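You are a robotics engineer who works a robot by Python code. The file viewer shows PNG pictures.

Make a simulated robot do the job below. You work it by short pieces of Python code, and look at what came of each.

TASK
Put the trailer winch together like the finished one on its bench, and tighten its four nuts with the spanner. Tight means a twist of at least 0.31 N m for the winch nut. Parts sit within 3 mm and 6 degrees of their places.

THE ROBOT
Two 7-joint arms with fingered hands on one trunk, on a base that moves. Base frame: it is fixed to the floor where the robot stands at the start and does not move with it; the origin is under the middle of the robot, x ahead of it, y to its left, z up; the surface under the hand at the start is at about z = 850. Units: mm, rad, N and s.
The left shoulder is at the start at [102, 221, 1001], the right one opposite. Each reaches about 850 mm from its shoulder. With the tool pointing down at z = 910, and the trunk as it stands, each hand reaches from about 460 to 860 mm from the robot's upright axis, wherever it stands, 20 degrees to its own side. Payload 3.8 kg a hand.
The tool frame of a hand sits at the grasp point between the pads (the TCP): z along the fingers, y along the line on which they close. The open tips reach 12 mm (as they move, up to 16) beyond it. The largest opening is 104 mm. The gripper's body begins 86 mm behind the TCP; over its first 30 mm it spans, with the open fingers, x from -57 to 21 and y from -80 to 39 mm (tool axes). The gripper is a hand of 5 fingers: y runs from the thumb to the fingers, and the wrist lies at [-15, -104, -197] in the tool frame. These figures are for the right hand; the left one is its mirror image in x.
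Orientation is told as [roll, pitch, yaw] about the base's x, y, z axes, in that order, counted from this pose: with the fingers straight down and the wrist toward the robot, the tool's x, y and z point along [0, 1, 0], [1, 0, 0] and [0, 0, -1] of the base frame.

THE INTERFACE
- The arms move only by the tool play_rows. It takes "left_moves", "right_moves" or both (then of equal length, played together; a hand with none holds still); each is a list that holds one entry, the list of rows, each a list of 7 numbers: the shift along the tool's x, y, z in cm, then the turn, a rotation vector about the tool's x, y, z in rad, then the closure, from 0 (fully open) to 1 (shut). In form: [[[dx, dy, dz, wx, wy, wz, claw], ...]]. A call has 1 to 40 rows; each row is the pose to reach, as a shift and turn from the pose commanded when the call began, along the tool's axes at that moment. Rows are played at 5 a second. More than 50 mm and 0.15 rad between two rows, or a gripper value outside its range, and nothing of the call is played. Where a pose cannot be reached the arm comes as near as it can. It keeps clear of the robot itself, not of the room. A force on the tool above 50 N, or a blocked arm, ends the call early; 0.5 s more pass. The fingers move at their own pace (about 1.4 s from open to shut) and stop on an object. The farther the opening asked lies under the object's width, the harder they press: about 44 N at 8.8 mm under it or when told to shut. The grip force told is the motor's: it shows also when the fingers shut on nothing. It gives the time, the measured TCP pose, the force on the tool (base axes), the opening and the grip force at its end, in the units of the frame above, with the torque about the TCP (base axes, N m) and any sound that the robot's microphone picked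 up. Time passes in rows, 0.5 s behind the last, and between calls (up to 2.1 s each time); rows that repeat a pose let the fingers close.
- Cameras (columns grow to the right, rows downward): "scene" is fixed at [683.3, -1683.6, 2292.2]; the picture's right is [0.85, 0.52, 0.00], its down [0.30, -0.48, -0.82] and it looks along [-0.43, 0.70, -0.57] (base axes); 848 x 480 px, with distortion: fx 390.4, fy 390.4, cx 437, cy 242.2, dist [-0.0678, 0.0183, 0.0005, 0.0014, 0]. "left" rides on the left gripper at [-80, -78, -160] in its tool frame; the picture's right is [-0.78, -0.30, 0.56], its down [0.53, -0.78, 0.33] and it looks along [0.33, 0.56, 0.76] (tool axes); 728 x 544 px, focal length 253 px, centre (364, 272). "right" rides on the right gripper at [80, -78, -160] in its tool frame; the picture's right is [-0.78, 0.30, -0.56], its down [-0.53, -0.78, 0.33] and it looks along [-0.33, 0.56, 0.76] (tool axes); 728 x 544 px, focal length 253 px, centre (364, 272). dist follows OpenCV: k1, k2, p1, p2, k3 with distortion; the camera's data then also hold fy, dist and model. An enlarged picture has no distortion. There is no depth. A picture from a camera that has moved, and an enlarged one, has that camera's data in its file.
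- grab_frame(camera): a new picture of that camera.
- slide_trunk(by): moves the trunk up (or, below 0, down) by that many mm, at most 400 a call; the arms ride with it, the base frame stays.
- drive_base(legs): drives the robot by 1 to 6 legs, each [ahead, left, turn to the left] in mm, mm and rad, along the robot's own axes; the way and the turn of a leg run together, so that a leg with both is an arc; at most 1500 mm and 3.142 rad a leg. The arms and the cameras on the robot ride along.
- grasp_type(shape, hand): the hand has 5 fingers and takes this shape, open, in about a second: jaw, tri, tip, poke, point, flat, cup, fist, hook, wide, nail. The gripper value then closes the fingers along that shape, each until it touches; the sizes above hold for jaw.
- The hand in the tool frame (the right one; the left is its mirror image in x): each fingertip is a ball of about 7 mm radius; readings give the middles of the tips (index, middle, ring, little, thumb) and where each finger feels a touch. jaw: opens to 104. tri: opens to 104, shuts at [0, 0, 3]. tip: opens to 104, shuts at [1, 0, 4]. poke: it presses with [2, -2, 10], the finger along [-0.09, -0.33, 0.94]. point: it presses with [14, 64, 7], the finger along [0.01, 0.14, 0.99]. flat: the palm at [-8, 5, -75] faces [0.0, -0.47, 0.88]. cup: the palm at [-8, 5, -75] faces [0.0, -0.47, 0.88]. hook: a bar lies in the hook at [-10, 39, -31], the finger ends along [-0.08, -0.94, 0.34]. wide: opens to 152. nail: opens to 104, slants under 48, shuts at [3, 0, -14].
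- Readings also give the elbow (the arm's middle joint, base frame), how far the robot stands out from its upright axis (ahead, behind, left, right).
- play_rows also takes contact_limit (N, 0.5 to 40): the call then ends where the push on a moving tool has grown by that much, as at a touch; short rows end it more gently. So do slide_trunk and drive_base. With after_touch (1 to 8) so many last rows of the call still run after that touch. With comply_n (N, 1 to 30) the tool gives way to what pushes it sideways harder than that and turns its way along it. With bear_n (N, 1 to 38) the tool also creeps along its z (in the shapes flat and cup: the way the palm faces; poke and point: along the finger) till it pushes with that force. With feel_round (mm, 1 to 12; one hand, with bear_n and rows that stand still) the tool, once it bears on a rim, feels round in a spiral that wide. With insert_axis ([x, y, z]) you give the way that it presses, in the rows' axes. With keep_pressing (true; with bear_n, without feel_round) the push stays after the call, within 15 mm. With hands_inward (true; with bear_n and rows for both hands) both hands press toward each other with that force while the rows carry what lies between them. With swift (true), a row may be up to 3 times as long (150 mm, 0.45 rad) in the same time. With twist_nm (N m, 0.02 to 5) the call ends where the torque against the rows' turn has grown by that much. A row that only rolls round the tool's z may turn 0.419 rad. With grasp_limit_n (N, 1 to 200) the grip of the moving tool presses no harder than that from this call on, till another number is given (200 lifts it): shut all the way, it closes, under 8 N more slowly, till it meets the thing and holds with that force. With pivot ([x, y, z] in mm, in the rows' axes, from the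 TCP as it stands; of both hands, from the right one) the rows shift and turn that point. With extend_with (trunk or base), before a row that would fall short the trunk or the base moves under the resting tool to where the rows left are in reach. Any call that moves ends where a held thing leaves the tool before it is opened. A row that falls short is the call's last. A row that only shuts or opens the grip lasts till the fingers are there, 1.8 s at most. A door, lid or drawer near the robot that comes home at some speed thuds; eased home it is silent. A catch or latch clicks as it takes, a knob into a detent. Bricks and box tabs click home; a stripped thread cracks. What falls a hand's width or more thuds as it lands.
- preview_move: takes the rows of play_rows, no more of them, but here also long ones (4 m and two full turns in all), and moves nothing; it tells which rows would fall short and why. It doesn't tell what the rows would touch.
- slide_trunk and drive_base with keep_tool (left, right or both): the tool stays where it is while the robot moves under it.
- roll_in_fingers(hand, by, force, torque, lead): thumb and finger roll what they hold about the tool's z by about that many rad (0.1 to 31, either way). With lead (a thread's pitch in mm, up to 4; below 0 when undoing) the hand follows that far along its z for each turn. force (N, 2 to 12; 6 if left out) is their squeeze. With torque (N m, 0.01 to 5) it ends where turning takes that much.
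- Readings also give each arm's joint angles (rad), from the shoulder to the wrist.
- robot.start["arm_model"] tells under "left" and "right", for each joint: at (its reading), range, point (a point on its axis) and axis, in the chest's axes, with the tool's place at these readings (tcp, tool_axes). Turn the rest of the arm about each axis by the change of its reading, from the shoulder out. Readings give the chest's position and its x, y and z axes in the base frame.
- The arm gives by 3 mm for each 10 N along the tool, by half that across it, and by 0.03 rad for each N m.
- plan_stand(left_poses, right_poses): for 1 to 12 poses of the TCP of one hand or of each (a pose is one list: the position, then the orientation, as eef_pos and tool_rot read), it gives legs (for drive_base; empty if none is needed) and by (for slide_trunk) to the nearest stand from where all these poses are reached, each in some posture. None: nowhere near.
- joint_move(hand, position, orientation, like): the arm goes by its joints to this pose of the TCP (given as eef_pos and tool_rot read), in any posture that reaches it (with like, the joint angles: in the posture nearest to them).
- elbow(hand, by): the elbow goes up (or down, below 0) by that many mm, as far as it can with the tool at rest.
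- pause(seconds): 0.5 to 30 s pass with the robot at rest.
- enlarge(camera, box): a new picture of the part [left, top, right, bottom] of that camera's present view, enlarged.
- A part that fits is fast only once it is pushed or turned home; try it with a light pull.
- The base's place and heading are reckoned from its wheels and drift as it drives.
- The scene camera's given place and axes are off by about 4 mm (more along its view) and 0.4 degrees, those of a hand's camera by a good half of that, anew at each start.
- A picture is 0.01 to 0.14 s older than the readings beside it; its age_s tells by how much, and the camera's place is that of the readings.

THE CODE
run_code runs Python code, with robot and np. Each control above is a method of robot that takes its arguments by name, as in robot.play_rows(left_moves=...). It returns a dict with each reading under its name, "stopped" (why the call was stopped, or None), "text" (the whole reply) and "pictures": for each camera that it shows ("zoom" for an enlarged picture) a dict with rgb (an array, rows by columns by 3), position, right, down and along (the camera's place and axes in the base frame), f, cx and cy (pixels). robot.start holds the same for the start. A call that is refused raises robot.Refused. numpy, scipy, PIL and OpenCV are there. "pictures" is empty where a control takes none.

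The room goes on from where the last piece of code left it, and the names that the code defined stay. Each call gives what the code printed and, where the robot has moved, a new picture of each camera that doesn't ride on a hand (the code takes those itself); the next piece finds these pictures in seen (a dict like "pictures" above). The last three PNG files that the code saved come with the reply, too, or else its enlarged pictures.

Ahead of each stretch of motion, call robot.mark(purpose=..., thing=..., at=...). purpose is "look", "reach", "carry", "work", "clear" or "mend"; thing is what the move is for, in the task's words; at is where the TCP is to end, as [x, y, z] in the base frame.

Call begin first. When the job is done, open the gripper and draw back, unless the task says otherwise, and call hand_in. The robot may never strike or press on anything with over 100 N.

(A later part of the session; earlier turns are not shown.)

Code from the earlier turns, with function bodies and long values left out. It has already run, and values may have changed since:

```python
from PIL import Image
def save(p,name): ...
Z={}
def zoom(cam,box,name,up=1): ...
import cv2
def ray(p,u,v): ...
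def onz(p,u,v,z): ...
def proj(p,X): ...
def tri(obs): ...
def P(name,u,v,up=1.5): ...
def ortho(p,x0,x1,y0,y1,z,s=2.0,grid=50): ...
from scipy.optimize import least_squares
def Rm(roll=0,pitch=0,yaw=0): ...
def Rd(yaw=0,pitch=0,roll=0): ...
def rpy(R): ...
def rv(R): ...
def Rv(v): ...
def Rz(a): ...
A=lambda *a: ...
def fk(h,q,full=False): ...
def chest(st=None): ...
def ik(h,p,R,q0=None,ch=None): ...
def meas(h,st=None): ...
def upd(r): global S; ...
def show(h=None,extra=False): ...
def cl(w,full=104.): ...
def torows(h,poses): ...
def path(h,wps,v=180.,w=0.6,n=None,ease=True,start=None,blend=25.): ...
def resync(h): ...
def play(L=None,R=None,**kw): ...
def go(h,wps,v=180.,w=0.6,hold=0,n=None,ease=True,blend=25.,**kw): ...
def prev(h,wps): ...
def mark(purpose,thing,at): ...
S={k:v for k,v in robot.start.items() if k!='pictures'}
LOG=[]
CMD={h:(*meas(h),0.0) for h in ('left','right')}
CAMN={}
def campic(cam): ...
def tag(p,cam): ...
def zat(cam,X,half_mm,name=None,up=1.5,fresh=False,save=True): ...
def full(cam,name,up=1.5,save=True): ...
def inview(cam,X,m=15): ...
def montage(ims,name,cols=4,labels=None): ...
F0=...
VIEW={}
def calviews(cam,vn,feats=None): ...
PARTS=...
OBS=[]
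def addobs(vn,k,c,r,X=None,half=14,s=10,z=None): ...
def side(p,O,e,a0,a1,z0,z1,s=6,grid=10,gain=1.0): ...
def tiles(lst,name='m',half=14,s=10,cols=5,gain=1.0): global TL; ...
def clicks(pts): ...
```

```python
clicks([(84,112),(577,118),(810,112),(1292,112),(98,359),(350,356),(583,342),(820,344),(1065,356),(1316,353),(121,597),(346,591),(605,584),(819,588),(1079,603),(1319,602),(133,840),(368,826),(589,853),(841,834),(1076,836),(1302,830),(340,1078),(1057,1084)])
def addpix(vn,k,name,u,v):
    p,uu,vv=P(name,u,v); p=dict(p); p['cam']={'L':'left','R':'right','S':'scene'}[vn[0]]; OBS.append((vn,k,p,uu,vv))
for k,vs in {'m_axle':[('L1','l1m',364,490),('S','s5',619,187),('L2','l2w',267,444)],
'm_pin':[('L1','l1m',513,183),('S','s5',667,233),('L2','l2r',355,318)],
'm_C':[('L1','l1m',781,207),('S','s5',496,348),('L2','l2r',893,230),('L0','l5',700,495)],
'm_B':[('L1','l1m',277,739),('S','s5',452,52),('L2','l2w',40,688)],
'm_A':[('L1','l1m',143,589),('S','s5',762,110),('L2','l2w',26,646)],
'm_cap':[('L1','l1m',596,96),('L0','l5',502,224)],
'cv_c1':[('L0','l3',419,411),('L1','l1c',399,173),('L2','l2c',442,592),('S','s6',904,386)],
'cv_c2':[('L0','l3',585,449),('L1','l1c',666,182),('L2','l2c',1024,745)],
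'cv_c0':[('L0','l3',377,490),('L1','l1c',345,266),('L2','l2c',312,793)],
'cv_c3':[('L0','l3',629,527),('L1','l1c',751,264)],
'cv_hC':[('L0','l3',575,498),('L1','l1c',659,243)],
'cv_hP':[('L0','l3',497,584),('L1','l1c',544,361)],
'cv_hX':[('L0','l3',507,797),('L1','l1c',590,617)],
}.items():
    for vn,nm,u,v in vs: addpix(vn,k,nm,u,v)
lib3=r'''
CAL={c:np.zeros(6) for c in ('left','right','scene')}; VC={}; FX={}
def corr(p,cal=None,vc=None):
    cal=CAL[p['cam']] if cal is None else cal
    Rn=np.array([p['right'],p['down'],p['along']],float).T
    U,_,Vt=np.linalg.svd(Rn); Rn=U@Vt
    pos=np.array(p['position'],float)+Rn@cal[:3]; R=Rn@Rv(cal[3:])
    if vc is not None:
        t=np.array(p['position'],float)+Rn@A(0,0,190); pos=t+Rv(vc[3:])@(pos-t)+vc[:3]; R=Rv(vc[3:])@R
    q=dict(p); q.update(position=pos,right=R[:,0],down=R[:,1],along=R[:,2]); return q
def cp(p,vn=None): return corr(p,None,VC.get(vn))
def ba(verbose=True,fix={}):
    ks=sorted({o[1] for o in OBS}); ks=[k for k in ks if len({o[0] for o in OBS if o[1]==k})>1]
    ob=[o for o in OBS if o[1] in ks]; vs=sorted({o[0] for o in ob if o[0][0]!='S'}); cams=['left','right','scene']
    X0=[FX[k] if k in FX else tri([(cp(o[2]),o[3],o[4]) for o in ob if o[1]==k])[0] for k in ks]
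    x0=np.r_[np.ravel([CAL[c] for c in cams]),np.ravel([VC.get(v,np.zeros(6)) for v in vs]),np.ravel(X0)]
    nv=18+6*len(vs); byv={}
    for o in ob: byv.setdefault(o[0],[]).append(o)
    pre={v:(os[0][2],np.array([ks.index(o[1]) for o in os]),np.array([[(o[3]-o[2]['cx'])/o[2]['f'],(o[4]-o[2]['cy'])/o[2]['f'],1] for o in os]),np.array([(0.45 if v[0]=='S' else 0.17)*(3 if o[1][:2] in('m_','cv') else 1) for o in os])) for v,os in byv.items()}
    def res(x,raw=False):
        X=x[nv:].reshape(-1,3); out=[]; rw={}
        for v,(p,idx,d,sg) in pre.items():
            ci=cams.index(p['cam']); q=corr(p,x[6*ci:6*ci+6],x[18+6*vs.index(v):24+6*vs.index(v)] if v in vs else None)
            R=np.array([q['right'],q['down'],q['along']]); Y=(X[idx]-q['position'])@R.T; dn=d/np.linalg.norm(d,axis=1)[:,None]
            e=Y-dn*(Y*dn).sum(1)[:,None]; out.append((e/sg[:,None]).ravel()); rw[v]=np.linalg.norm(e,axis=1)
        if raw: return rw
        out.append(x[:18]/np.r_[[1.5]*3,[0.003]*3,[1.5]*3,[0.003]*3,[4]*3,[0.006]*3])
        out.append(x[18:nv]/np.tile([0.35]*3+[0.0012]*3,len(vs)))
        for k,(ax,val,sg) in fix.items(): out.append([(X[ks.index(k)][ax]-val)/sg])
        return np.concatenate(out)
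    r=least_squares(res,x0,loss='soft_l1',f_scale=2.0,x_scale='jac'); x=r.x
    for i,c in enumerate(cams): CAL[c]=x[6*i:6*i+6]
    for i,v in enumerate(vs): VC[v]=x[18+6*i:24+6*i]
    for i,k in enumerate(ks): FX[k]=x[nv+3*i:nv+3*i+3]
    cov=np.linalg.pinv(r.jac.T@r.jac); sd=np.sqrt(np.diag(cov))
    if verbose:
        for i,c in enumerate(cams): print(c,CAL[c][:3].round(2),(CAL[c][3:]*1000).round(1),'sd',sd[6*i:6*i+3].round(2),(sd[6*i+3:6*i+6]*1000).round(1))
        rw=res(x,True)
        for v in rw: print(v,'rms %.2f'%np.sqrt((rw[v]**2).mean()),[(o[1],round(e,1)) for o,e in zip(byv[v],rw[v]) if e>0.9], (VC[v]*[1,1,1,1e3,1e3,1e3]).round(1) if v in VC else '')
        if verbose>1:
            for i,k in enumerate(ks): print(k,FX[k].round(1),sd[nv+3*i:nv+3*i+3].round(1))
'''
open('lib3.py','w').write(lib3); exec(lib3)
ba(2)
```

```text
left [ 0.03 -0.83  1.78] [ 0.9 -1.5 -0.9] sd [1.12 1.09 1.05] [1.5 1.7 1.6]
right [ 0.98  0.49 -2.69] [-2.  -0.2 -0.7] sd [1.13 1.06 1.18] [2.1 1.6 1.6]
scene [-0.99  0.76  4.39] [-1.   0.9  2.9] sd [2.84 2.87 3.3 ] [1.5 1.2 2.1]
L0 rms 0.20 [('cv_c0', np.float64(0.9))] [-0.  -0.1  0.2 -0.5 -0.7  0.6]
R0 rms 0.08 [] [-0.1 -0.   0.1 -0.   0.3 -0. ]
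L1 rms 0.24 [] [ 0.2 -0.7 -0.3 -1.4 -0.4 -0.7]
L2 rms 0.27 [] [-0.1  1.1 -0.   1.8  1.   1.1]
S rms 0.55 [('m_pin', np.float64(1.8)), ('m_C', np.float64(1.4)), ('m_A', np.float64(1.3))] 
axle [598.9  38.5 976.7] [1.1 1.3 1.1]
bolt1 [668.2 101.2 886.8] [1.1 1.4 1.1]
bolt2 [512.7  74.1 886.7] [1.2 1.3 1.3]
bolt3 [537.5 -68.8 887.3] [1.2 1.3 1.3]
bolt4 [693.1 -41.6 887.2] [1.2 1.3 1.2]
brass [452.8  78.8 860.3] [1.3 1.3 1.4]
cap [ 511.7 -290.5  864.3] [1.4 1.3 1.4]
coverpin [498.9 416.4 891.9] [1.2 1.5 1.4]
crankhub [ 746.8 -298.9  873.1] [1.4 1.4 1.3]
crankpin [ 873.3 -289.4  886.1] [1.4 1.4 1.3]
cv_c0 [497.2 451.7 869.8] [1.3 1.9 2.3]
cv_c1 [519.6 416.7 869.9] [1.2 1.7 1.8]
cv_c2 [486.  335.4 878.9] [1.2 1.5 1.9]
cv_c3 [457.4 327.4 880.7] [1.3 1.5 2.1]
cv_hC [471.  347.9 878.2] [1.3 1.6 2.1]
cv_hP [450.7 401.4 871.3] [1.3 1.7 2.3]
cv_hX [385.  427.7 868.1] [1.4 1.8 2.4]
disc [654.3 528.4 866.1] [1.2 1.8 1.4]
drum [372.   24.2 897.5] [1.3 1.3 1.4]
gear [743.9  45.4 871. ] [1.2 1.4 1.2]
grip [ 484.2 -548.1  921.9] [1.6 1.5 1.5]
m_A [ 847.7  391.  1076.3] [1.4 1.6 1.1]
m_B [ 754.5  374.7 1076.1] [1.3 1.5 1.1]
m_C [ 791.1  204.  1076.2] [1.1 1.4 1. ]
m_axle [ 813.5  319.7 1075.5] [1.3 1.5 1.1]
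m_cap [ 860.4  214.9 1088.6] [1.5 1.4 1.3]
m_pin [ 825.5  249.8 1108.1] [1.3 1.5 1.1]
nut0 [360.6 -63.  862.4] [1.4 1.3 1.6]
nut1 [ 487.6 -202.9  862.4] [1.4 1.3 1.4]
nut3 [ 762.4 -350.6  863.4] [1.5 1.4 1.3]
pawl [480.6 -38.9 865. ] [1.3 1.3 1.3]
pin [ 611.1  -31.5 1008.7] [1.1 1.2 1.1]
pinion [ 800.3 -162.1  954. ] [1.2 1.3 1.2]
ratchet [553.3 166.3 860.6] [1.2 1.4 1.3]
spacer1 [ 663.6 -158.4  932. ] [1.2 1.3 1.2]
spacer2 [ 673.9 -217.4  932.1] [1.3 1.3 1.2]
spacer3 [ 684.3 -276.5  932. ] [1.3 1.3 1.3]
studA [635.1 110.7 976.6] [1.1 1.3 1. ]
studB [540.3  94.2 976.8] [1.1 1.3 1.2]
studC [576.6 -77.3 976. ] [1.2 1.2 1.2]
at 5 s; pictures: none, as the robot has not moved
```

```python
for p,y in [((744,45,873),0),((744,45,873),15),((599,38.5,1000),10),((599,38.5,915),10),((372,24,885),0),((372,24,885),30),((372,24,885),-30),((372,24,885),60),((465,335,862),45),((465,335,862),30),((465,335,862),60),((800,-162,940),0)]:
    t=prev('right',[((p[0],p[1],1060),Rd(y)),(p,)]); print(p,y,t.split('\nright fingertips')[0][:400])
mark('reach','drum gear',(744,45,873))
upd(robot.grasp_type(shape='tri',hand='right')); show('right'); print(S['right_fingertips'])
```

```text
(744, 45, 873) 0 right hand would fall short: row 1, 2 (row 1: the arm is stretched; short by 34.0 mm and 0.0 rad; another posture of the arm reaches the last pose; with extend_with the robot looks for a place from which the rows are in reach)
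(744, 45, 873) 15 right hand would fall short: row 1 (row 1: the arm is stretched; short by 30.0 mm and 0.017 rad; another posture of the arm reaches the last pose; with extend_with the robot looks for a place from which the rows are in reach)
(599, 38.5, 1000) 10 every row is in reach
(599, 38.5, 915) 10 every row is in reach
(372, 24, 885) 0 right hand would fall short: row 2 (row 2: the arm would meet the robot's body; short by 154.0 mm and 0.0 rad; another posture of the arm reaches the last pose; with extend_with the robot looks for a place from which the rows are in reach)
(372, 24, 885) 30 right hand would fall short: row 2 (row 2: the arm would meet the robot's body; short by 130.0 mm and 0.0 rad; another posture of the arm reaches the last pose; with extend_with the robot looks for a place from which the rows are in reach)
(372, 24, 885) -30 right hand would fall short: row 2 (row 2: the arm would meet the robot's body; short by 145.0 mm and 0.0 rad; another posture of the arm reaches the last pose; with extend_with the robot looks for a place from which the rows are in reach)
(372, 24, 885) 60 every row is in reach
(465, 335, 862) 45 right hand would fall short: row 1, 2 (row 1: the arm would meet the robot's body; short by 47.0 mm and 0.07 rad; no clear posture reaches the last pose from here; it does with the base 71.0 mm ahead and 71.0 to the left; it does with the tool turned by [0.192, 0.192, 0.0] rad about the base axes; with extend_with the robot looks for a place from which the rows are in reach)
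(465, 335, 862) 30 right hand would fall short: row 1, 2 (row 1: the arm would meet the robot's body; short by 70.0 mm and 0.052 rad; no clear posture reaches the last pose from here; it does with the base 71.0 mm ahead and 71.0 to the left; it does with the tool turned by [0.227, 0.14, 0.0] rad about the base axes; with extend_with the robot looks for a place from which the rows are in reach)
(465, 335, 862) 60 right hand would fall short: row 1, 2 (row 1: joint 2 at its end (1 is at the shoulder); short by 34.0 mm and 0.07 rad; another posture of the arm reaches the last pose; with extend_with the robot looks for a place from which the rows are in reach)
(800, -162, 940) 0 right hand would fall short: row 1, 2 (row 1: joint 7 at its end (1 is at the shoulder); short by 34.0 mm and 0.0 rad; another posture of the arm reaches the last pose; with extend_with the robot looks for a place from which the rows are in reach)
right pos [522.3, -209.3, 1176.3] rpy [0.1 0.2 0. ] F [-0.6, -0.6, -0.3] T [-0.02, 0.03, 0.02] w 102.0 gf 0.1 q [2.365, 0.738, -0.997, 1.531, -1.738, 2.011, -2.426]
[[8.5, 58.6, 3.2], [-8.7, 58.6, 4.1], [-24.7, -7.5, -50.3], [-35.7, -9.4, -55.1], [0.1, -58.6, 2.0]]
at 6 s; pictures: scene
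```

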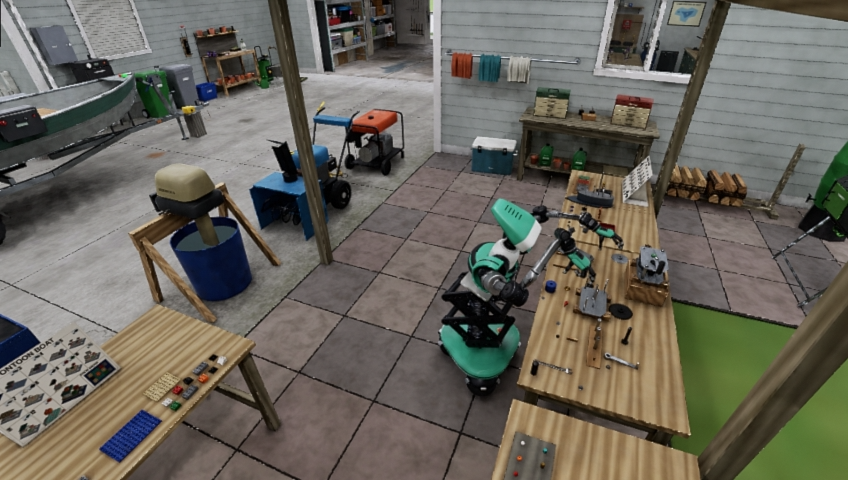

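```python
def pz(p,yaw=0,pitch=0,roll=0): return [float(x) for x in p]+[float(np.radians(roll)),float(np.radians(pitch)),float(np.radians(yaw))]
def ps(L=None,R=None):
    kw={}
    if L: kw['left_poses']=L
    if R: kw['right_poses']=R
    r=robot.plan_stand(**kw); return r['text'] if r else None
Rp=[pz((744,45,873),10),pz((744,45,1030),10),pz((599,38,915),10),pz((465,335,862),45),pz((611,-31,1020),10),pz((800,-162,940),0),pz((611,-31,1110),0),pz((635,111,1045),20)]
Lp=[pz((654,528,866),0),pz((599,38,960),-30),pz((410,420,870),-111),pz((600,15,1020),-170)]
print(ps(R=Rp)); print(ps(L=Lp)); 
print(ps(L=[pz((410,420,870),69),pz((600,15,1020),10)]))
print(ps(L=[pz((410,420,870),69),pz((600,15,1020),10)],R=Rp))
print(ps(R=Rp+[pz((372,24,885),60)]))
for p,y in [((410,420,870),69),((410,420,870),-111),((600,15,1020),10),((372,24,885),-60),((372,24,885),-30),((372,24,885),-90),((744,45,873),-15),((744,45,1030),-15),((361,-63,862),-60),((361,-63,862),-90)]:
    t=prev('left',[((p[0],p[1],1060),Rd(y)),(p,)]); print(p,y,t.split('\nleft fingertips')[0][:300])
```

```text
legs: [[75.0, 75.0, 0.0], [0.0, 0.0, 0.262]]
by: 0.0
legs: [[150.0, -75.0, 0.0]]
by: 0.0
legs: []
by: 0.0
legs: [[75.0, 0.0, 0.0], [0.0, 0.0, 0.262]]
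by: 0.0
legs: [[75.0, 75.0, 0.0], [0.0, 0.0, 0.524]]
by: 300.0
(410, 420, 870) 69 every row is in reach
(410, 420, 870) -111 every row is in reach
(600, 15, 1020) 10 every row is in reach
(372, 24, 885) -60 every row is in reach
(372, 24, 885) -30 left hand would fall short: row 2 (row 2: joint 4 at its end (1 is at the shoulder); short by 17.0 mm and 0.0 rad; the last pose is in reach with the trunk moved by 100.0 mm; with extend_with the robot looks for a place from which the rows are in reach)
(372, 24, 885) -90 every row is in reach
(744, 45, 873) -15 every row is in reach
(744, 45, 1030) -15 every row is in reach
(361, -63, 862) -60 every row is in reach
(361, -63, 862) -90 every row is in reach
at 6 s; pictures: scene
```

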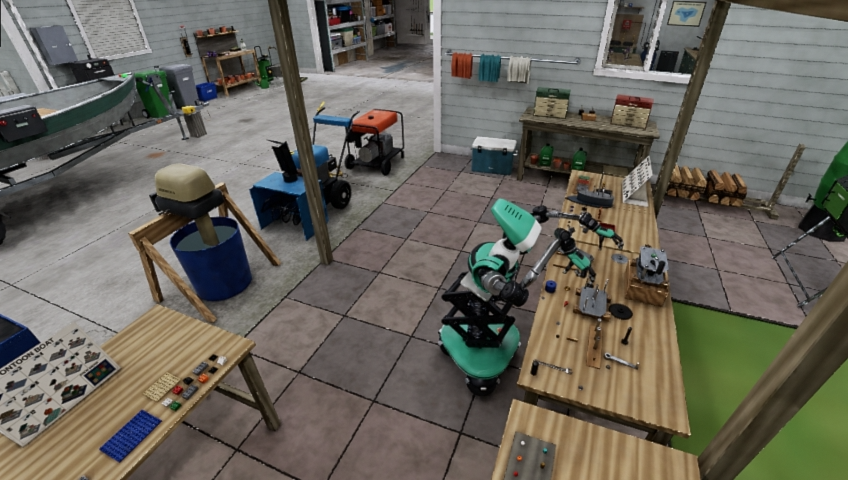

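```python
G=FX['gear'].copy()
wp=[((635,190,1030),Rd(-5),cl(55)),((730,55,1010),Rd(0)),((G[0],G[1],915),)]
t=prev('left',wp); print(t)
assert 'every row' in t
mark('reach','drum gear',(G[0],G[1],872))
upd(robot.grasp_type(shape='tri',hand='left'))
go('left',wp); show('left'); print(S['left_fingertips'])
full('left','lf'); 
for k in FX:
    if k in F0: F0[k]=tuple(FX[k])
    if k in PARTS: PARTS[k]=tuple(FX[k])
calviews('left','L3'); calviews('left','L3p',PARTS); print(VIEW['L3'].keys(),VIEW['L3p'].keys())
tiles([('L3',k) for k in VIEW['L3']]+[('L3p',k) for k in VIEW['L3p']],half=20,s=8,cols=4,gain=0.7)
```

```text
every row is in reach
left fingertips at the last pose, as now bent (base frame): [[802.0, 39.0, 913.0], [803.0, 56.0, 912.0], [804.0, 73.0, 916.0], [801.0, 88.0, 935.0], [685.0, 45.0, 914.0]]
left pos [743.9, 45.7, 915.4] rpy [-0.1  0.1 -0.1] F [1.5, -0.3, -0.3] T [0.01, -0.01, 0.02] w 53.7 gf 0.1 q [2.011, 0.239, -1.396, 1.002, 1.108, -1.326, 0.773]
   | left joints allow a turn about the tool's z of: [1.047, -0.698]
[[-8.0, 33.4, 3.7], [8.8, 33.8, 3.1], [24.8, -7.7, -54.6], [35.6, -8.2, -62.4], [0.8, -35.2, 2.7]]
dict_keys(['bolt1', 'bolt4', 'gear']) dict_keys([])
at 10 s; pictures: scene, lf.png, m.png
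```

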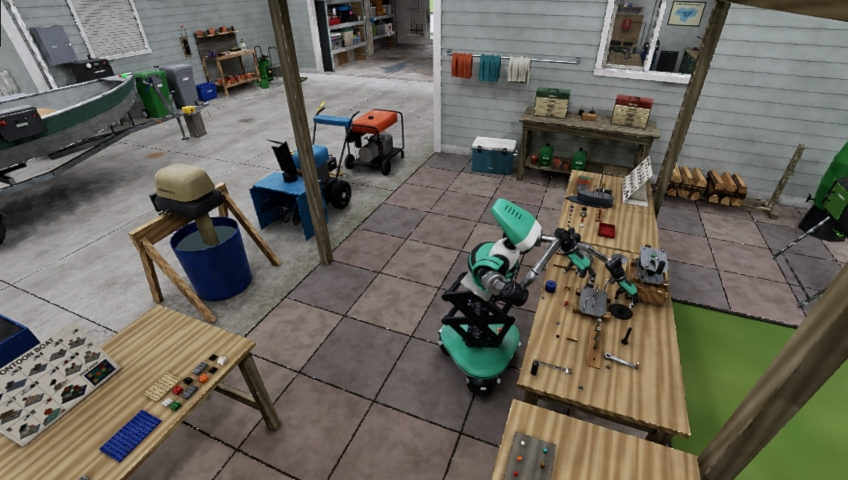

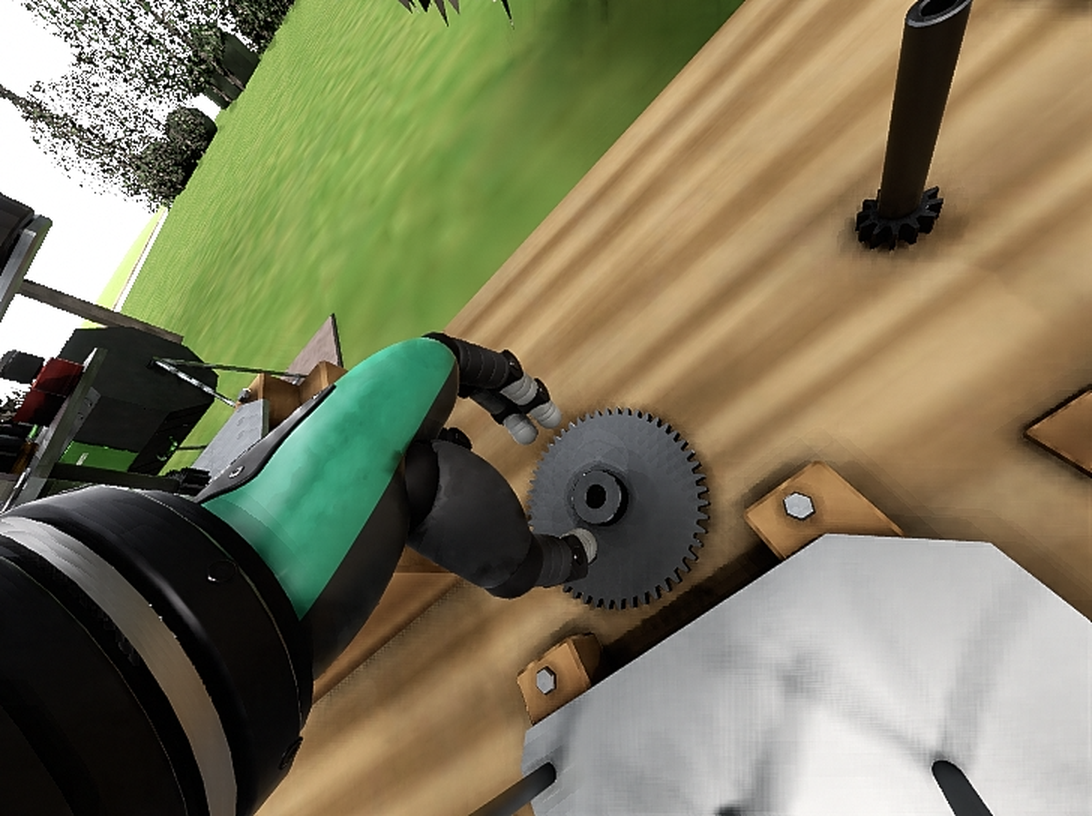

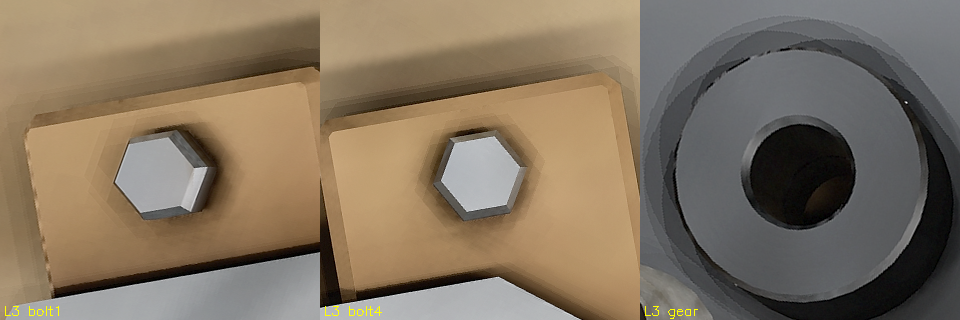

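```python
clicks([(154,175),(480,172),(798,172)])
ba(1); print({k:FX[k].round(1) for k in ['gear','axle','pin','studA','studB','studC','bolt1']})
z=zat('left',(850,225,1075),25,'lp')
z=cp(zat('left',FX['gear']-A(0,0,10),60),'L3')
G=FX['gear']
Image.fromarray(ortho(z,G[0]-68,G[0]+68,G[1]-68,G[1]+68,861,7,10)).save('o1.png')
z=cp(zat('left',(800,-162,880),45),'L3')
c=z['position']; d=FX['pinion']-c; e=A(d[1],-d[0]); e/=np.linalg.norm(e)
Image.fromarray(side(z,FX['pinion'],e,-35,35,835,965,7,10,0.5)).save('o2.png')
```

```text
left [ 0.07 -0.81  1.78] [ 0.9 -1.9 -0.9] sd [1.08 0.99 1.  ] [1.3 1.3 1.2]
right [ 0.94  0.43 -2.56] [-1.7 -0.3 -0.7] sd [1.11 1.02 1.08] [1.6 1.5 1.6]
scene [-0.78  1.25  4.33] [-1.   0.8  2.5] sd [2.68 2.7  2.74] [1.3 1.2 1.5]
L0 rms 0.21 [('cv_c0', np.float64(0.9))] [ 0.  -0.   0.2 -0.4 -0.7  0.8]
R0 rms 0.08 [] [-0.1 -0.   0.1 -0.   0.3  0. ]
L1 rms 0.24 [] [ 0.2 -0.7 -0.3 -1.4 -0.4 -0.5]
L2 rms 0.27 [] [-0.1  1.1 -0.   1.9  0.9  1.1]
S rms 0.54 [('m_pin', np.float64(1.7)), ('m_C', np.float64(1.4)), ('m_A', np.float64(1.3))] 
L3 rms 0.06 [] [-0.  -0.1  0.   0.  -0.  -0.4]
{'gear': array([744. ,  45.6, 871. ]), 'axle': array([599. ,  38.7, 976.7]), 'pin': array([ 611.2,  -31.3, 1008.7]), 'studA': array([635.2, 110.9, 976.6]), 'studB': array([540.4,  94.3, 976.8]), 'studC': array([576.7, -77.2, 975.9]), 'bolt1': array([668.3, 101.4, 886.9])}
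at 10 s; pictures: lp.png, o1.png, o2.png
```

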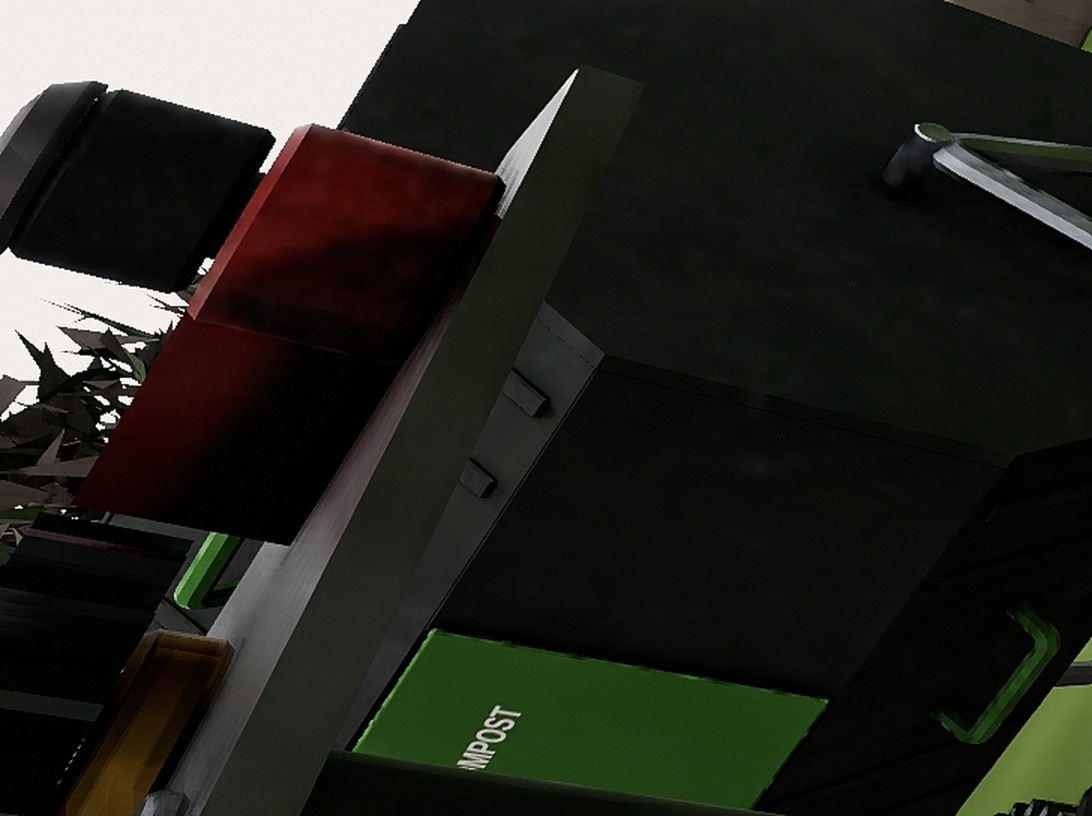

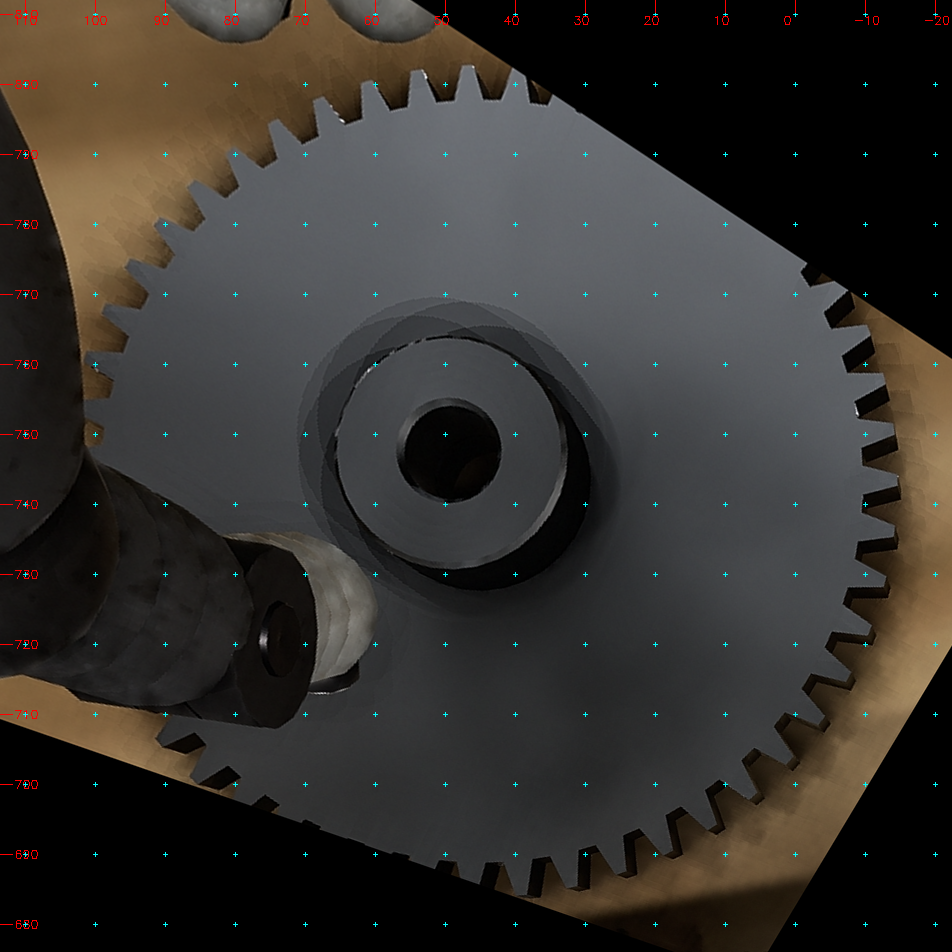

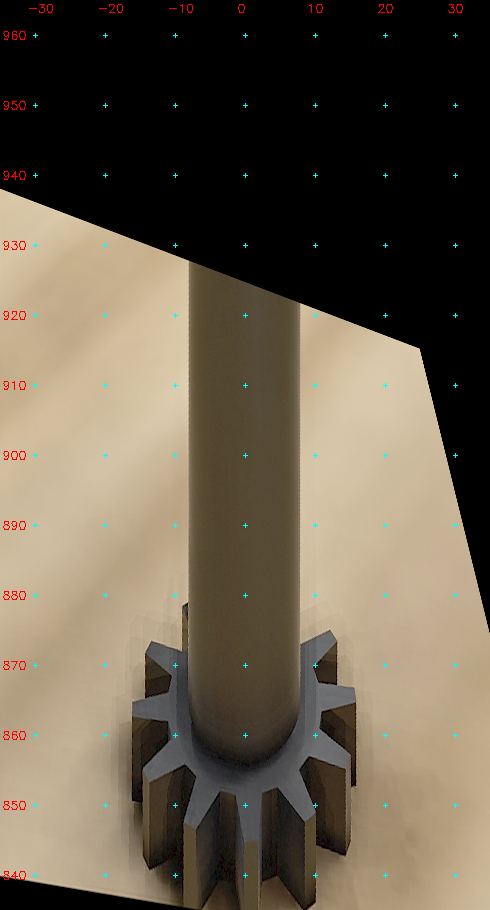

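```python
G=FX['gear']
ps_=path('left',[((G[0],G[1],869.8),None,cl(46))],v=100)
ps_+=[(ps_[-1][0],ps_[-1][1],1.0)]*2
play(L=ps_); show('left',True)
z=zat('left',G,35,'g')
```

```text
left pos [742.8, 46.1, 868.9] rpy [-0.1  0.1 -0.1] F [-0.6, 0.3, 0.0] T [0.0, 0.02, 0.05] w 0.0 gf 43.3 q [1.932, 0.271, -1.414, 1.063, 1.056, -1.276, 0.824]
   | time: 13.9
   | left_eef_pos: [742.8, 46.1, 868.9]
   | left_tool_rot: [-0.001, 0.002, -0.001]
   | left_wrist_force: [-0.6, 0.3, 0.0]
   | left_mean force: [0.06, -0.09, 0.11]
   | left_wrist_torque: [0.0, 0.02, 0.05]
   | left_gripper_width: 0.0
   | left_gripper_force: 43.3
   | left_shape: tri
   | left_fingertips: [[-9.0, 2.2, 3.9], [8.8, 0.6, 2.0], [25.2, -7.3, -57.8], [37.4, -7.8, -63.9], [0.2, -1.6, 0.6]]
   | left_joint angles: [1.932, 0.271, -1.414, 1.063, 1.056, -1.276, 0.824]
   | left_elbow: [389.6, 273.3, 1018.0]
   | right_eef_pos: [522.5, -209.4, 1176.2]
   | right_tool_rot: [0.001, 0.003, 0.0]
   | right_wrist_force: [-0.3, 0.3, 0.2]
   | right_mean force: [-0.1, 0.23, -0.03]
   | right_wrist_torque: [-0.01, 0.0, 0.03]
   | right_gripper_width: 102.0
   | right_gripper_force: 0.0
   | right_shape: tri
   | right_fingertips: [[8.5, 58.6, 3.2], [-8.7, 58.6, 4.1], [-25.3, -7.9, -54.5], [-35.8, -8.1, -60.4], [-0.1, -60.1, 1.9]]
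   | right_joint angles: [2.36, 0.74, -0.998, 1.534, -1.738, 2.009, -2.424]
   | right_elbow: [301.2, -401.8, 1118.4]
   | left joints allow a turn about the tool's z of: [1.047, -0.873]
   | trunk travel left (down, up): [-100.0, 356.0]
   | robot x, y, heading: [4.2, 2.3, -0.001]
   | stands out: [788.0, 316.0, 344.0, 479.0]
   | chest position: [63.7, 0.1, 1015.1]
   | chest axes: [[0.9463, 0.0, -0.3231], [0.0, 1.0, 0.0001], [0.3231, 0.0, 0.9463]]
at 14 s; pictures: scene, g.png
```

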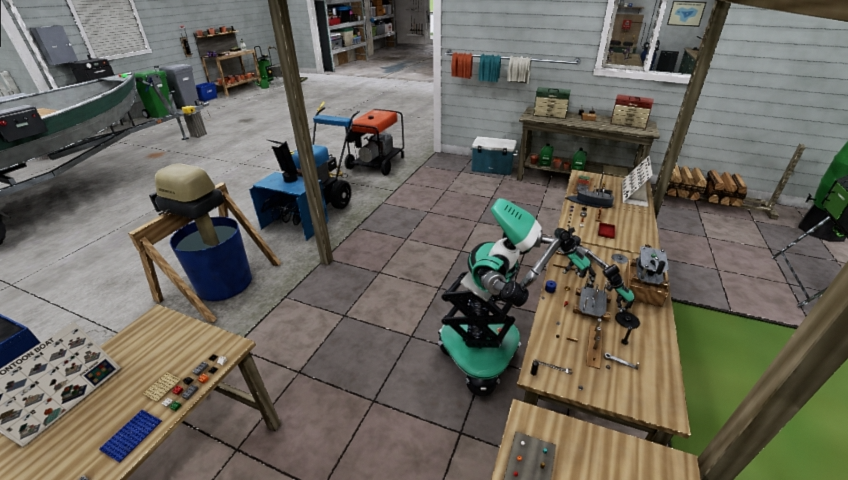

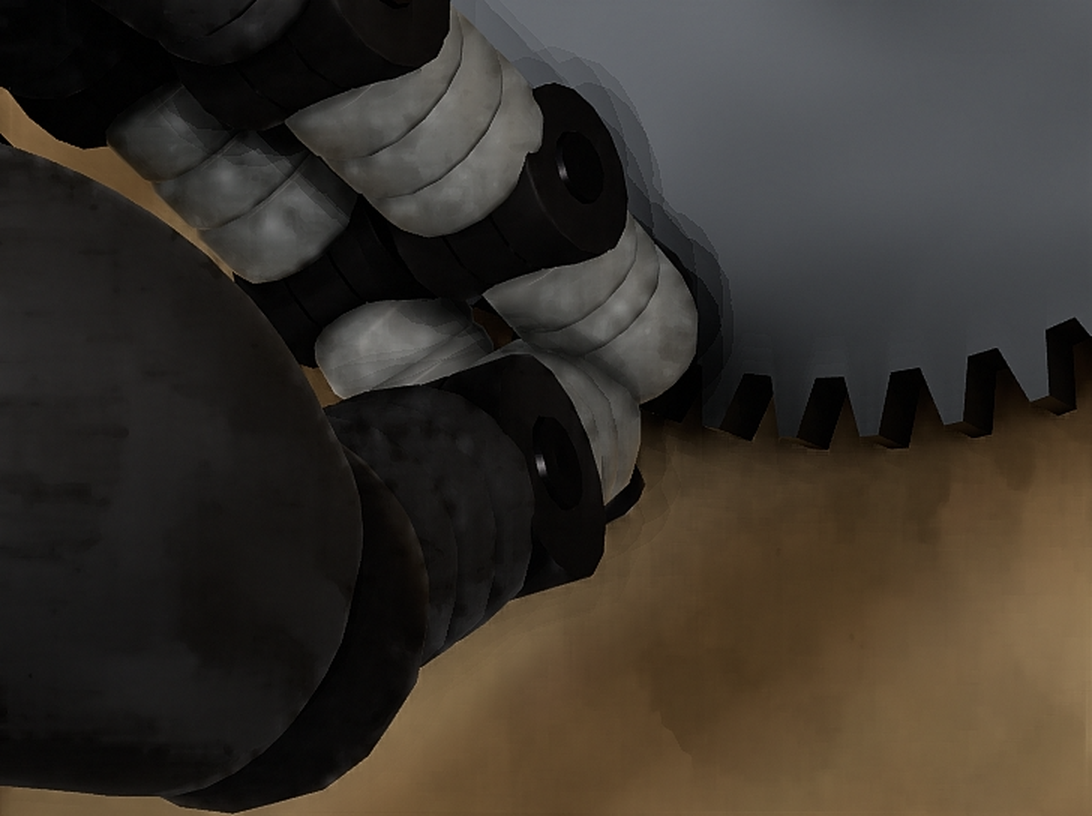

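```python
full('left','lf'); zat('scene',(760,-20,870),120,'sc')
z=cp(Z['lf'])
Image.fromarray(ortho(z,680,900,-190,100,858,4,20)).save('o1.png')
print(LOG[-1]['text'])
```

```text
time: 13.9
left_eef_pos: [742.8, 46.1, 868.9]
left_tool_rot: [-0.001, 0.002, -0.001]
left_wrist_force: [-0.6, 0.3, 0.0]
left_mean force: [0.06, -0.09, 0.11]
left_wrist_torque: [0.0, 0.02, 0.05]
left_gripper_width: 0.0
left_gripper_force: 43.3
left_shape: tri
left_fingertips: [[-9.0, 2.2, 3.9], [8.8, 0.6, 2.0], [25.2, -7.3, -57.8], [37.4, -7.8, -63.9], [0.2, -1.6, 0.6]]
left_joint angles: [1.932, 0.271, -1.414, 1.063, 1.056, -1.276, 0.824]
left_elbow: [389.6, 273.3, 1018.0]
right_eef_pos: [522.5, -209.4, 1176.2]
right_tool_rot: [0.001, 0.003, 0.0]
right_wrist_force: [-0.3, 0.3, 0.2]
right_mean force: [-0.1, 0.23, -0.03]
right_wrist_torque: [-0.01, 0.0, 0.03]
right_gripper_width: 102.0
right_gripper_force: 0.0
right_shape: tri
right_fingertips: [[8.5, 58.6, 3.2], [-8.7, 58.6, 4.1], [-25.3, -7.9, -54.5], [-35.8, -8.1, -60.4], [-0.1, -60.1, 1.9]]
right_joint angles: [2.36, 0.74, -0.998, 1.534, -1.738, 2.009, -2.424]
right_elbow: [301.2, -401.8, 1118.4]
left joints allow a turn about the tool's z of: [1.047, -0.873]
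trunk travel left (down, up): [-100.0, 356.0]
robot x, y, heading: [4.2, 2.3, -0.001]
stands out: [788.0, 316.0, 344.0, 479.0]
chest position: [63.7, 0.1, 1015.1]
chest axes: [[0.9463, 0.0, -0.3231], [0.0, 1.0, 0.0001], [0.3231, 0.0, 0.9463]]
at 14 s; pictures: lf.png, sc.png, o1.png
```

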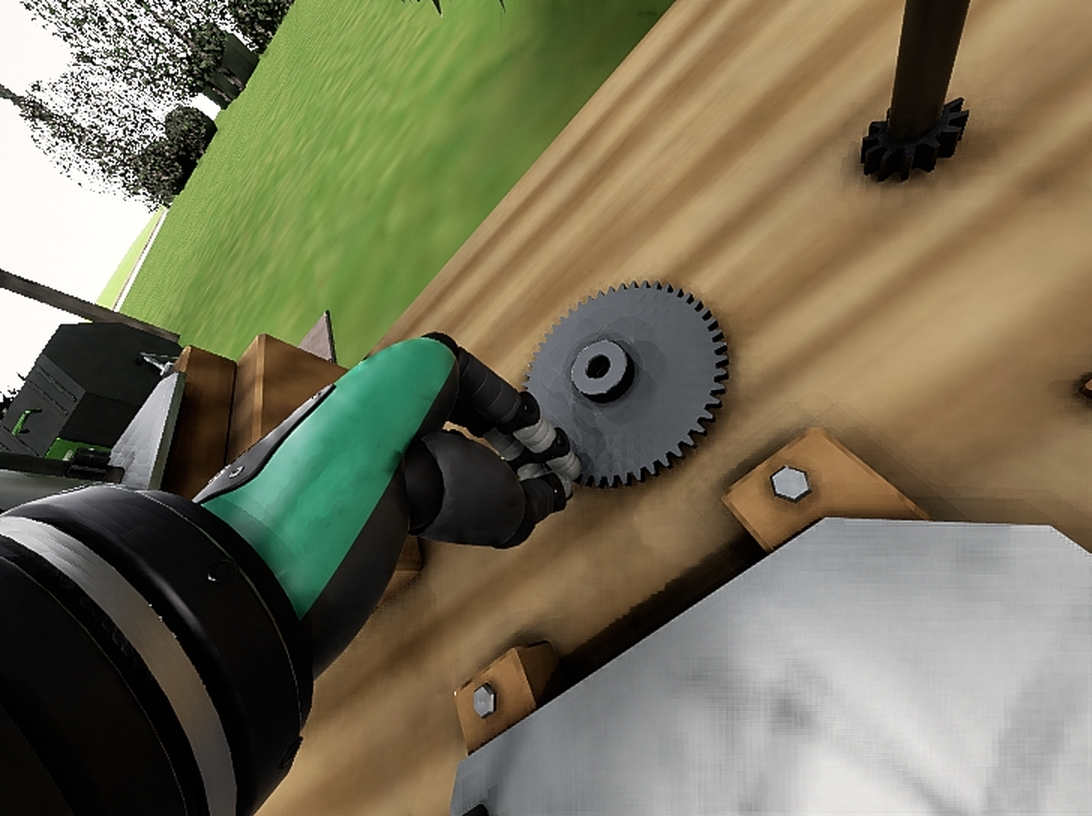

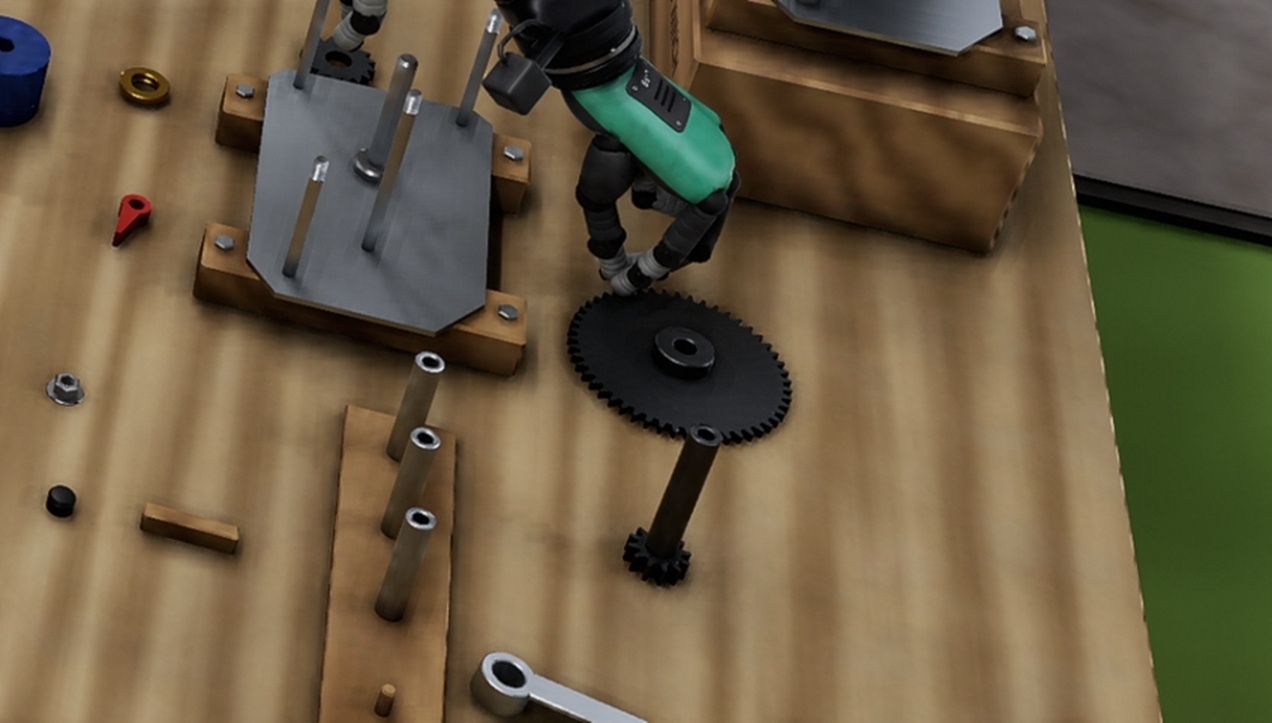

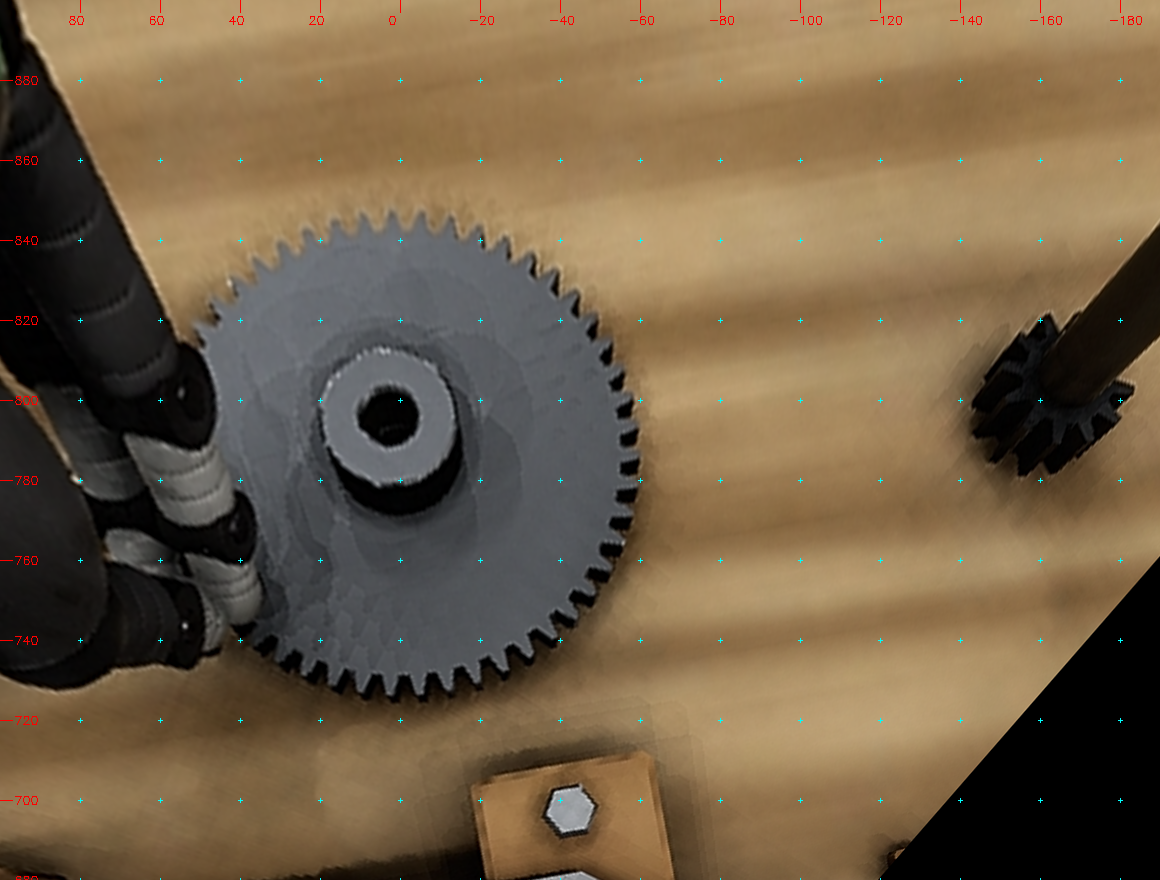

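```python
lib4=r'''
def fitcirc(p,X,r,band=2.0,pol=0,ang=(0,360),n=120,tol=0.25):
    """circle of about radius r in the level plane through X; pol +1: brighter outside"""
    g=cv2.GaussianBlur(np.asarray(p['rgb']).astype(np.float32),(0,0),1.2); c=np.array(X[:2],float); th=np.radians(np.linspace(ang[0],ang[1],n,endpoint=False)); d=np.stack([np.cos(th),np.sin(th)],1)
    rng=np.random.default_rng(0)
    for b in (band,min(band,0.6)):
        rr=np.arange(r-b,r+b,0.04); Pp=c+d[:,None,:]*rr[None,:,None]
        uv=proj(p,np.concatenate([Pp,np.full(Pp.shape[:2]+(1,),X[2])],-1)).astype(np.float32)
        v=cv2.remap(g,uv[...,0],uv[...,1],cv2.INTER_CUBIC,borderMode=cv2.BORDER_REPLICATE); gr=v[:,4:]-v[:,:-4]
        sc=np.linalg.norm(gr,axis=2) if pol==0 else pol*gr.sum(2)
        E=c+d*rr[2:-2][sc.argmax(1)][:,None]; best=None
        def fit(Q):
            s=np.linalg.lstsq(np.c_[2*Q,np.ones(len(Q))],(Q**2).sum(1),rcond=None)[0]; return s[:2],np.sqrt(max(s[2]+s[:2]@s[:2],1e-6))
        for _ in range(400):
            cc,r_=fit(E[rng.choice(n,3,replace=False)]-c)
            if abs(r_-r)>0.8: continue
            inl=abs(np.linalg.norm(E-c-cc,axis=1)-r_)<tol
            if best is None or inl.sum()>best.sum(): best=inl
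        cc,r=fit(E[best]-c); c=c+cc
    return A(c[0],c[1],X[2]),r,best.mean()
def draw(p,X,half=20,s=10,circ=(),gain=0.7,grid=5,pts=()):
    im=ortho(p,X[0]-half,X[0]+half,X[1]-half,X[1]+half,X[2],s,0)[:int(2*half*s),:int(2*half*s)]
    im=np.ascontiguousarray((255*(im/255.)**gain).astype(np.uint8))
    def px(Y):
        o=np.array(p['position']); Y=np.asarray(Y,float); Y=o+(Y-o)*(X[2]-o[2])/(Y[2]-o[2]); return ((X[1]+half-Y[1])*s,(X[0]+half-Y[0])*s)
    for k,(C,r) in enumerate(circ):
        col=[(0,255,0),(255,0,255),(0,255,255),(255,128,0)][k%4]
        for t in np.linspace(0,2*np.pi,48,endpoint=False):
            u,v=px(np.array(C)+r*A(np.cos(t),np.sin(t),0)); cv2.circle(im,(int(round(u)),int(round(v))),1,col,-1)
    for Y in pts:
        u,v=px(Y); cv2.drawMarker(im,(int(round(u)),int(round(v))),(255,0,0),cv2.MARKER_CROSS,9,1)
    if grid:
        for x in np.arange(np.ceil((X[0]-half)/grid)*grid,X[0]+half,grid):
            r=int(round((X[0]+half-x)*s)); cv2.line(im,(0,r),(6,r),(255,0,0),1); cv2.putText(im,'%g'%x,(8,r+4),0,0.35,(255,0,0),1)
        for y in np.arange(np.ceil((X[1]-half)/grid)*grid,X[1]+half,grid):
            c=int(round((X[1]+half-y)*s)); cv2.line(im,(c,0),(c,6),(255,0,0),1); cv2.putText(im,'%g'%y,(c-10,17),0,0.35,(255,0,0),1)
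    return im
def locate(cam,X,r,band=2.0,pol=0,half=None,vn=None,**kw):
    z=cp(zat(cam,X,half or r+8),vn); C,rr,q=fitcirc(z,X,r,band,pol,**kw); print('circle',C.round(2),'r %.2f q %.2f'%(rr,q)); return C,rr,z
def grip(h,ws,lim=None,hold=2,**kw):
    p,R,c=CMD[h]; seq=[(p,R,cl(w)) for w in ws]; seq+=[seq[-1]]*hold
    if lim: kw['grasp_limit_n']=lim
    return play(**{'L' if h=='left' else 'R':seq},**kw)
def pl(h,seq,**kw): return play(**{'L' if h=='left' else 'R':seq},**kw)
def tips(h): print(h,'tips',S[h+'_fingertips'])
'''
open('lib4.py','w').write(lib4); exec(lib4)
C,r_,z=locate('left',(788,-1.5,871),7.3,half=25)
C2,r2,_=locate('left',C,15.7,half=25)
montage([draw(z,C,25,10,[(C,r_),(C2,r2)])],'m')
print(prev('left',[((C[0],C[1],895),Rd(-15)),((C[0],C[1],870),),((770,10,960),),((700,30,1010),),((599,39,1010),Rd(0))]))
```

```text
circle [785.75   0.14 871.  ] r 7.15 q 1.00
circle [785.73   0.16 871.  ] r 15.32 q 1.00
every row is in reach
left fingertips at the last pose, as now bent (base frame): [[601.0, 30.0, 1007.0], [599.0, 48.0, 1009.0], [592.0, 64.0, 1069.0], [591.0, 76.0, 1075.0], [597.0, 38.0, 1010.0]]
at 14 s; pictures: scene, m.png
```

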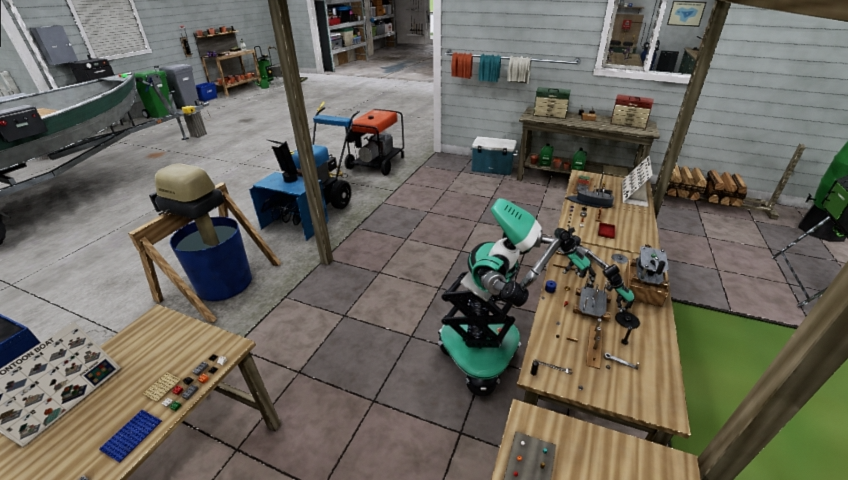

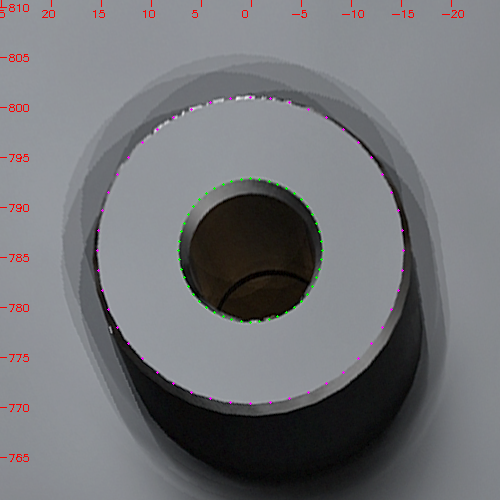

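```python
G=C.copy()
mark('mend','drum gear',(G[0],G[1],871))
go('left',[((745,44,897),None,cl(25)),((G[0],G[1],900),Rd(-15),cl(44)),((G[0],G[1],871.0),)],v=90,blend=10,hold=1); show('left'); tips('left')
zat('left',G,40,'g'); zat('scene',G,60,'sc')
```

```text
left pos [785.5, 0.7, 872.8] rpy [  0.1   0.1 -14.9] F [0.5, 0.2, 0.4] T [0.0, 0.01, -0.01] w 42.6 gf 0.1 q [1.95, -0.072, -1.297, 0.442, 1.183, -1.107, 0.267]
   | left joints allow a turn about the tool's z of: [0.175, -0.349]
left tips [[-8.4, 28.7, 3.9], [9.2, 28.9, 4.0], [23.8, -7.3, -54.9], [36.0, -7.4, -62.3], [1.1, -31.1, 3.0]]
at 17 s; pictures: scene, g.png, sc.png
```

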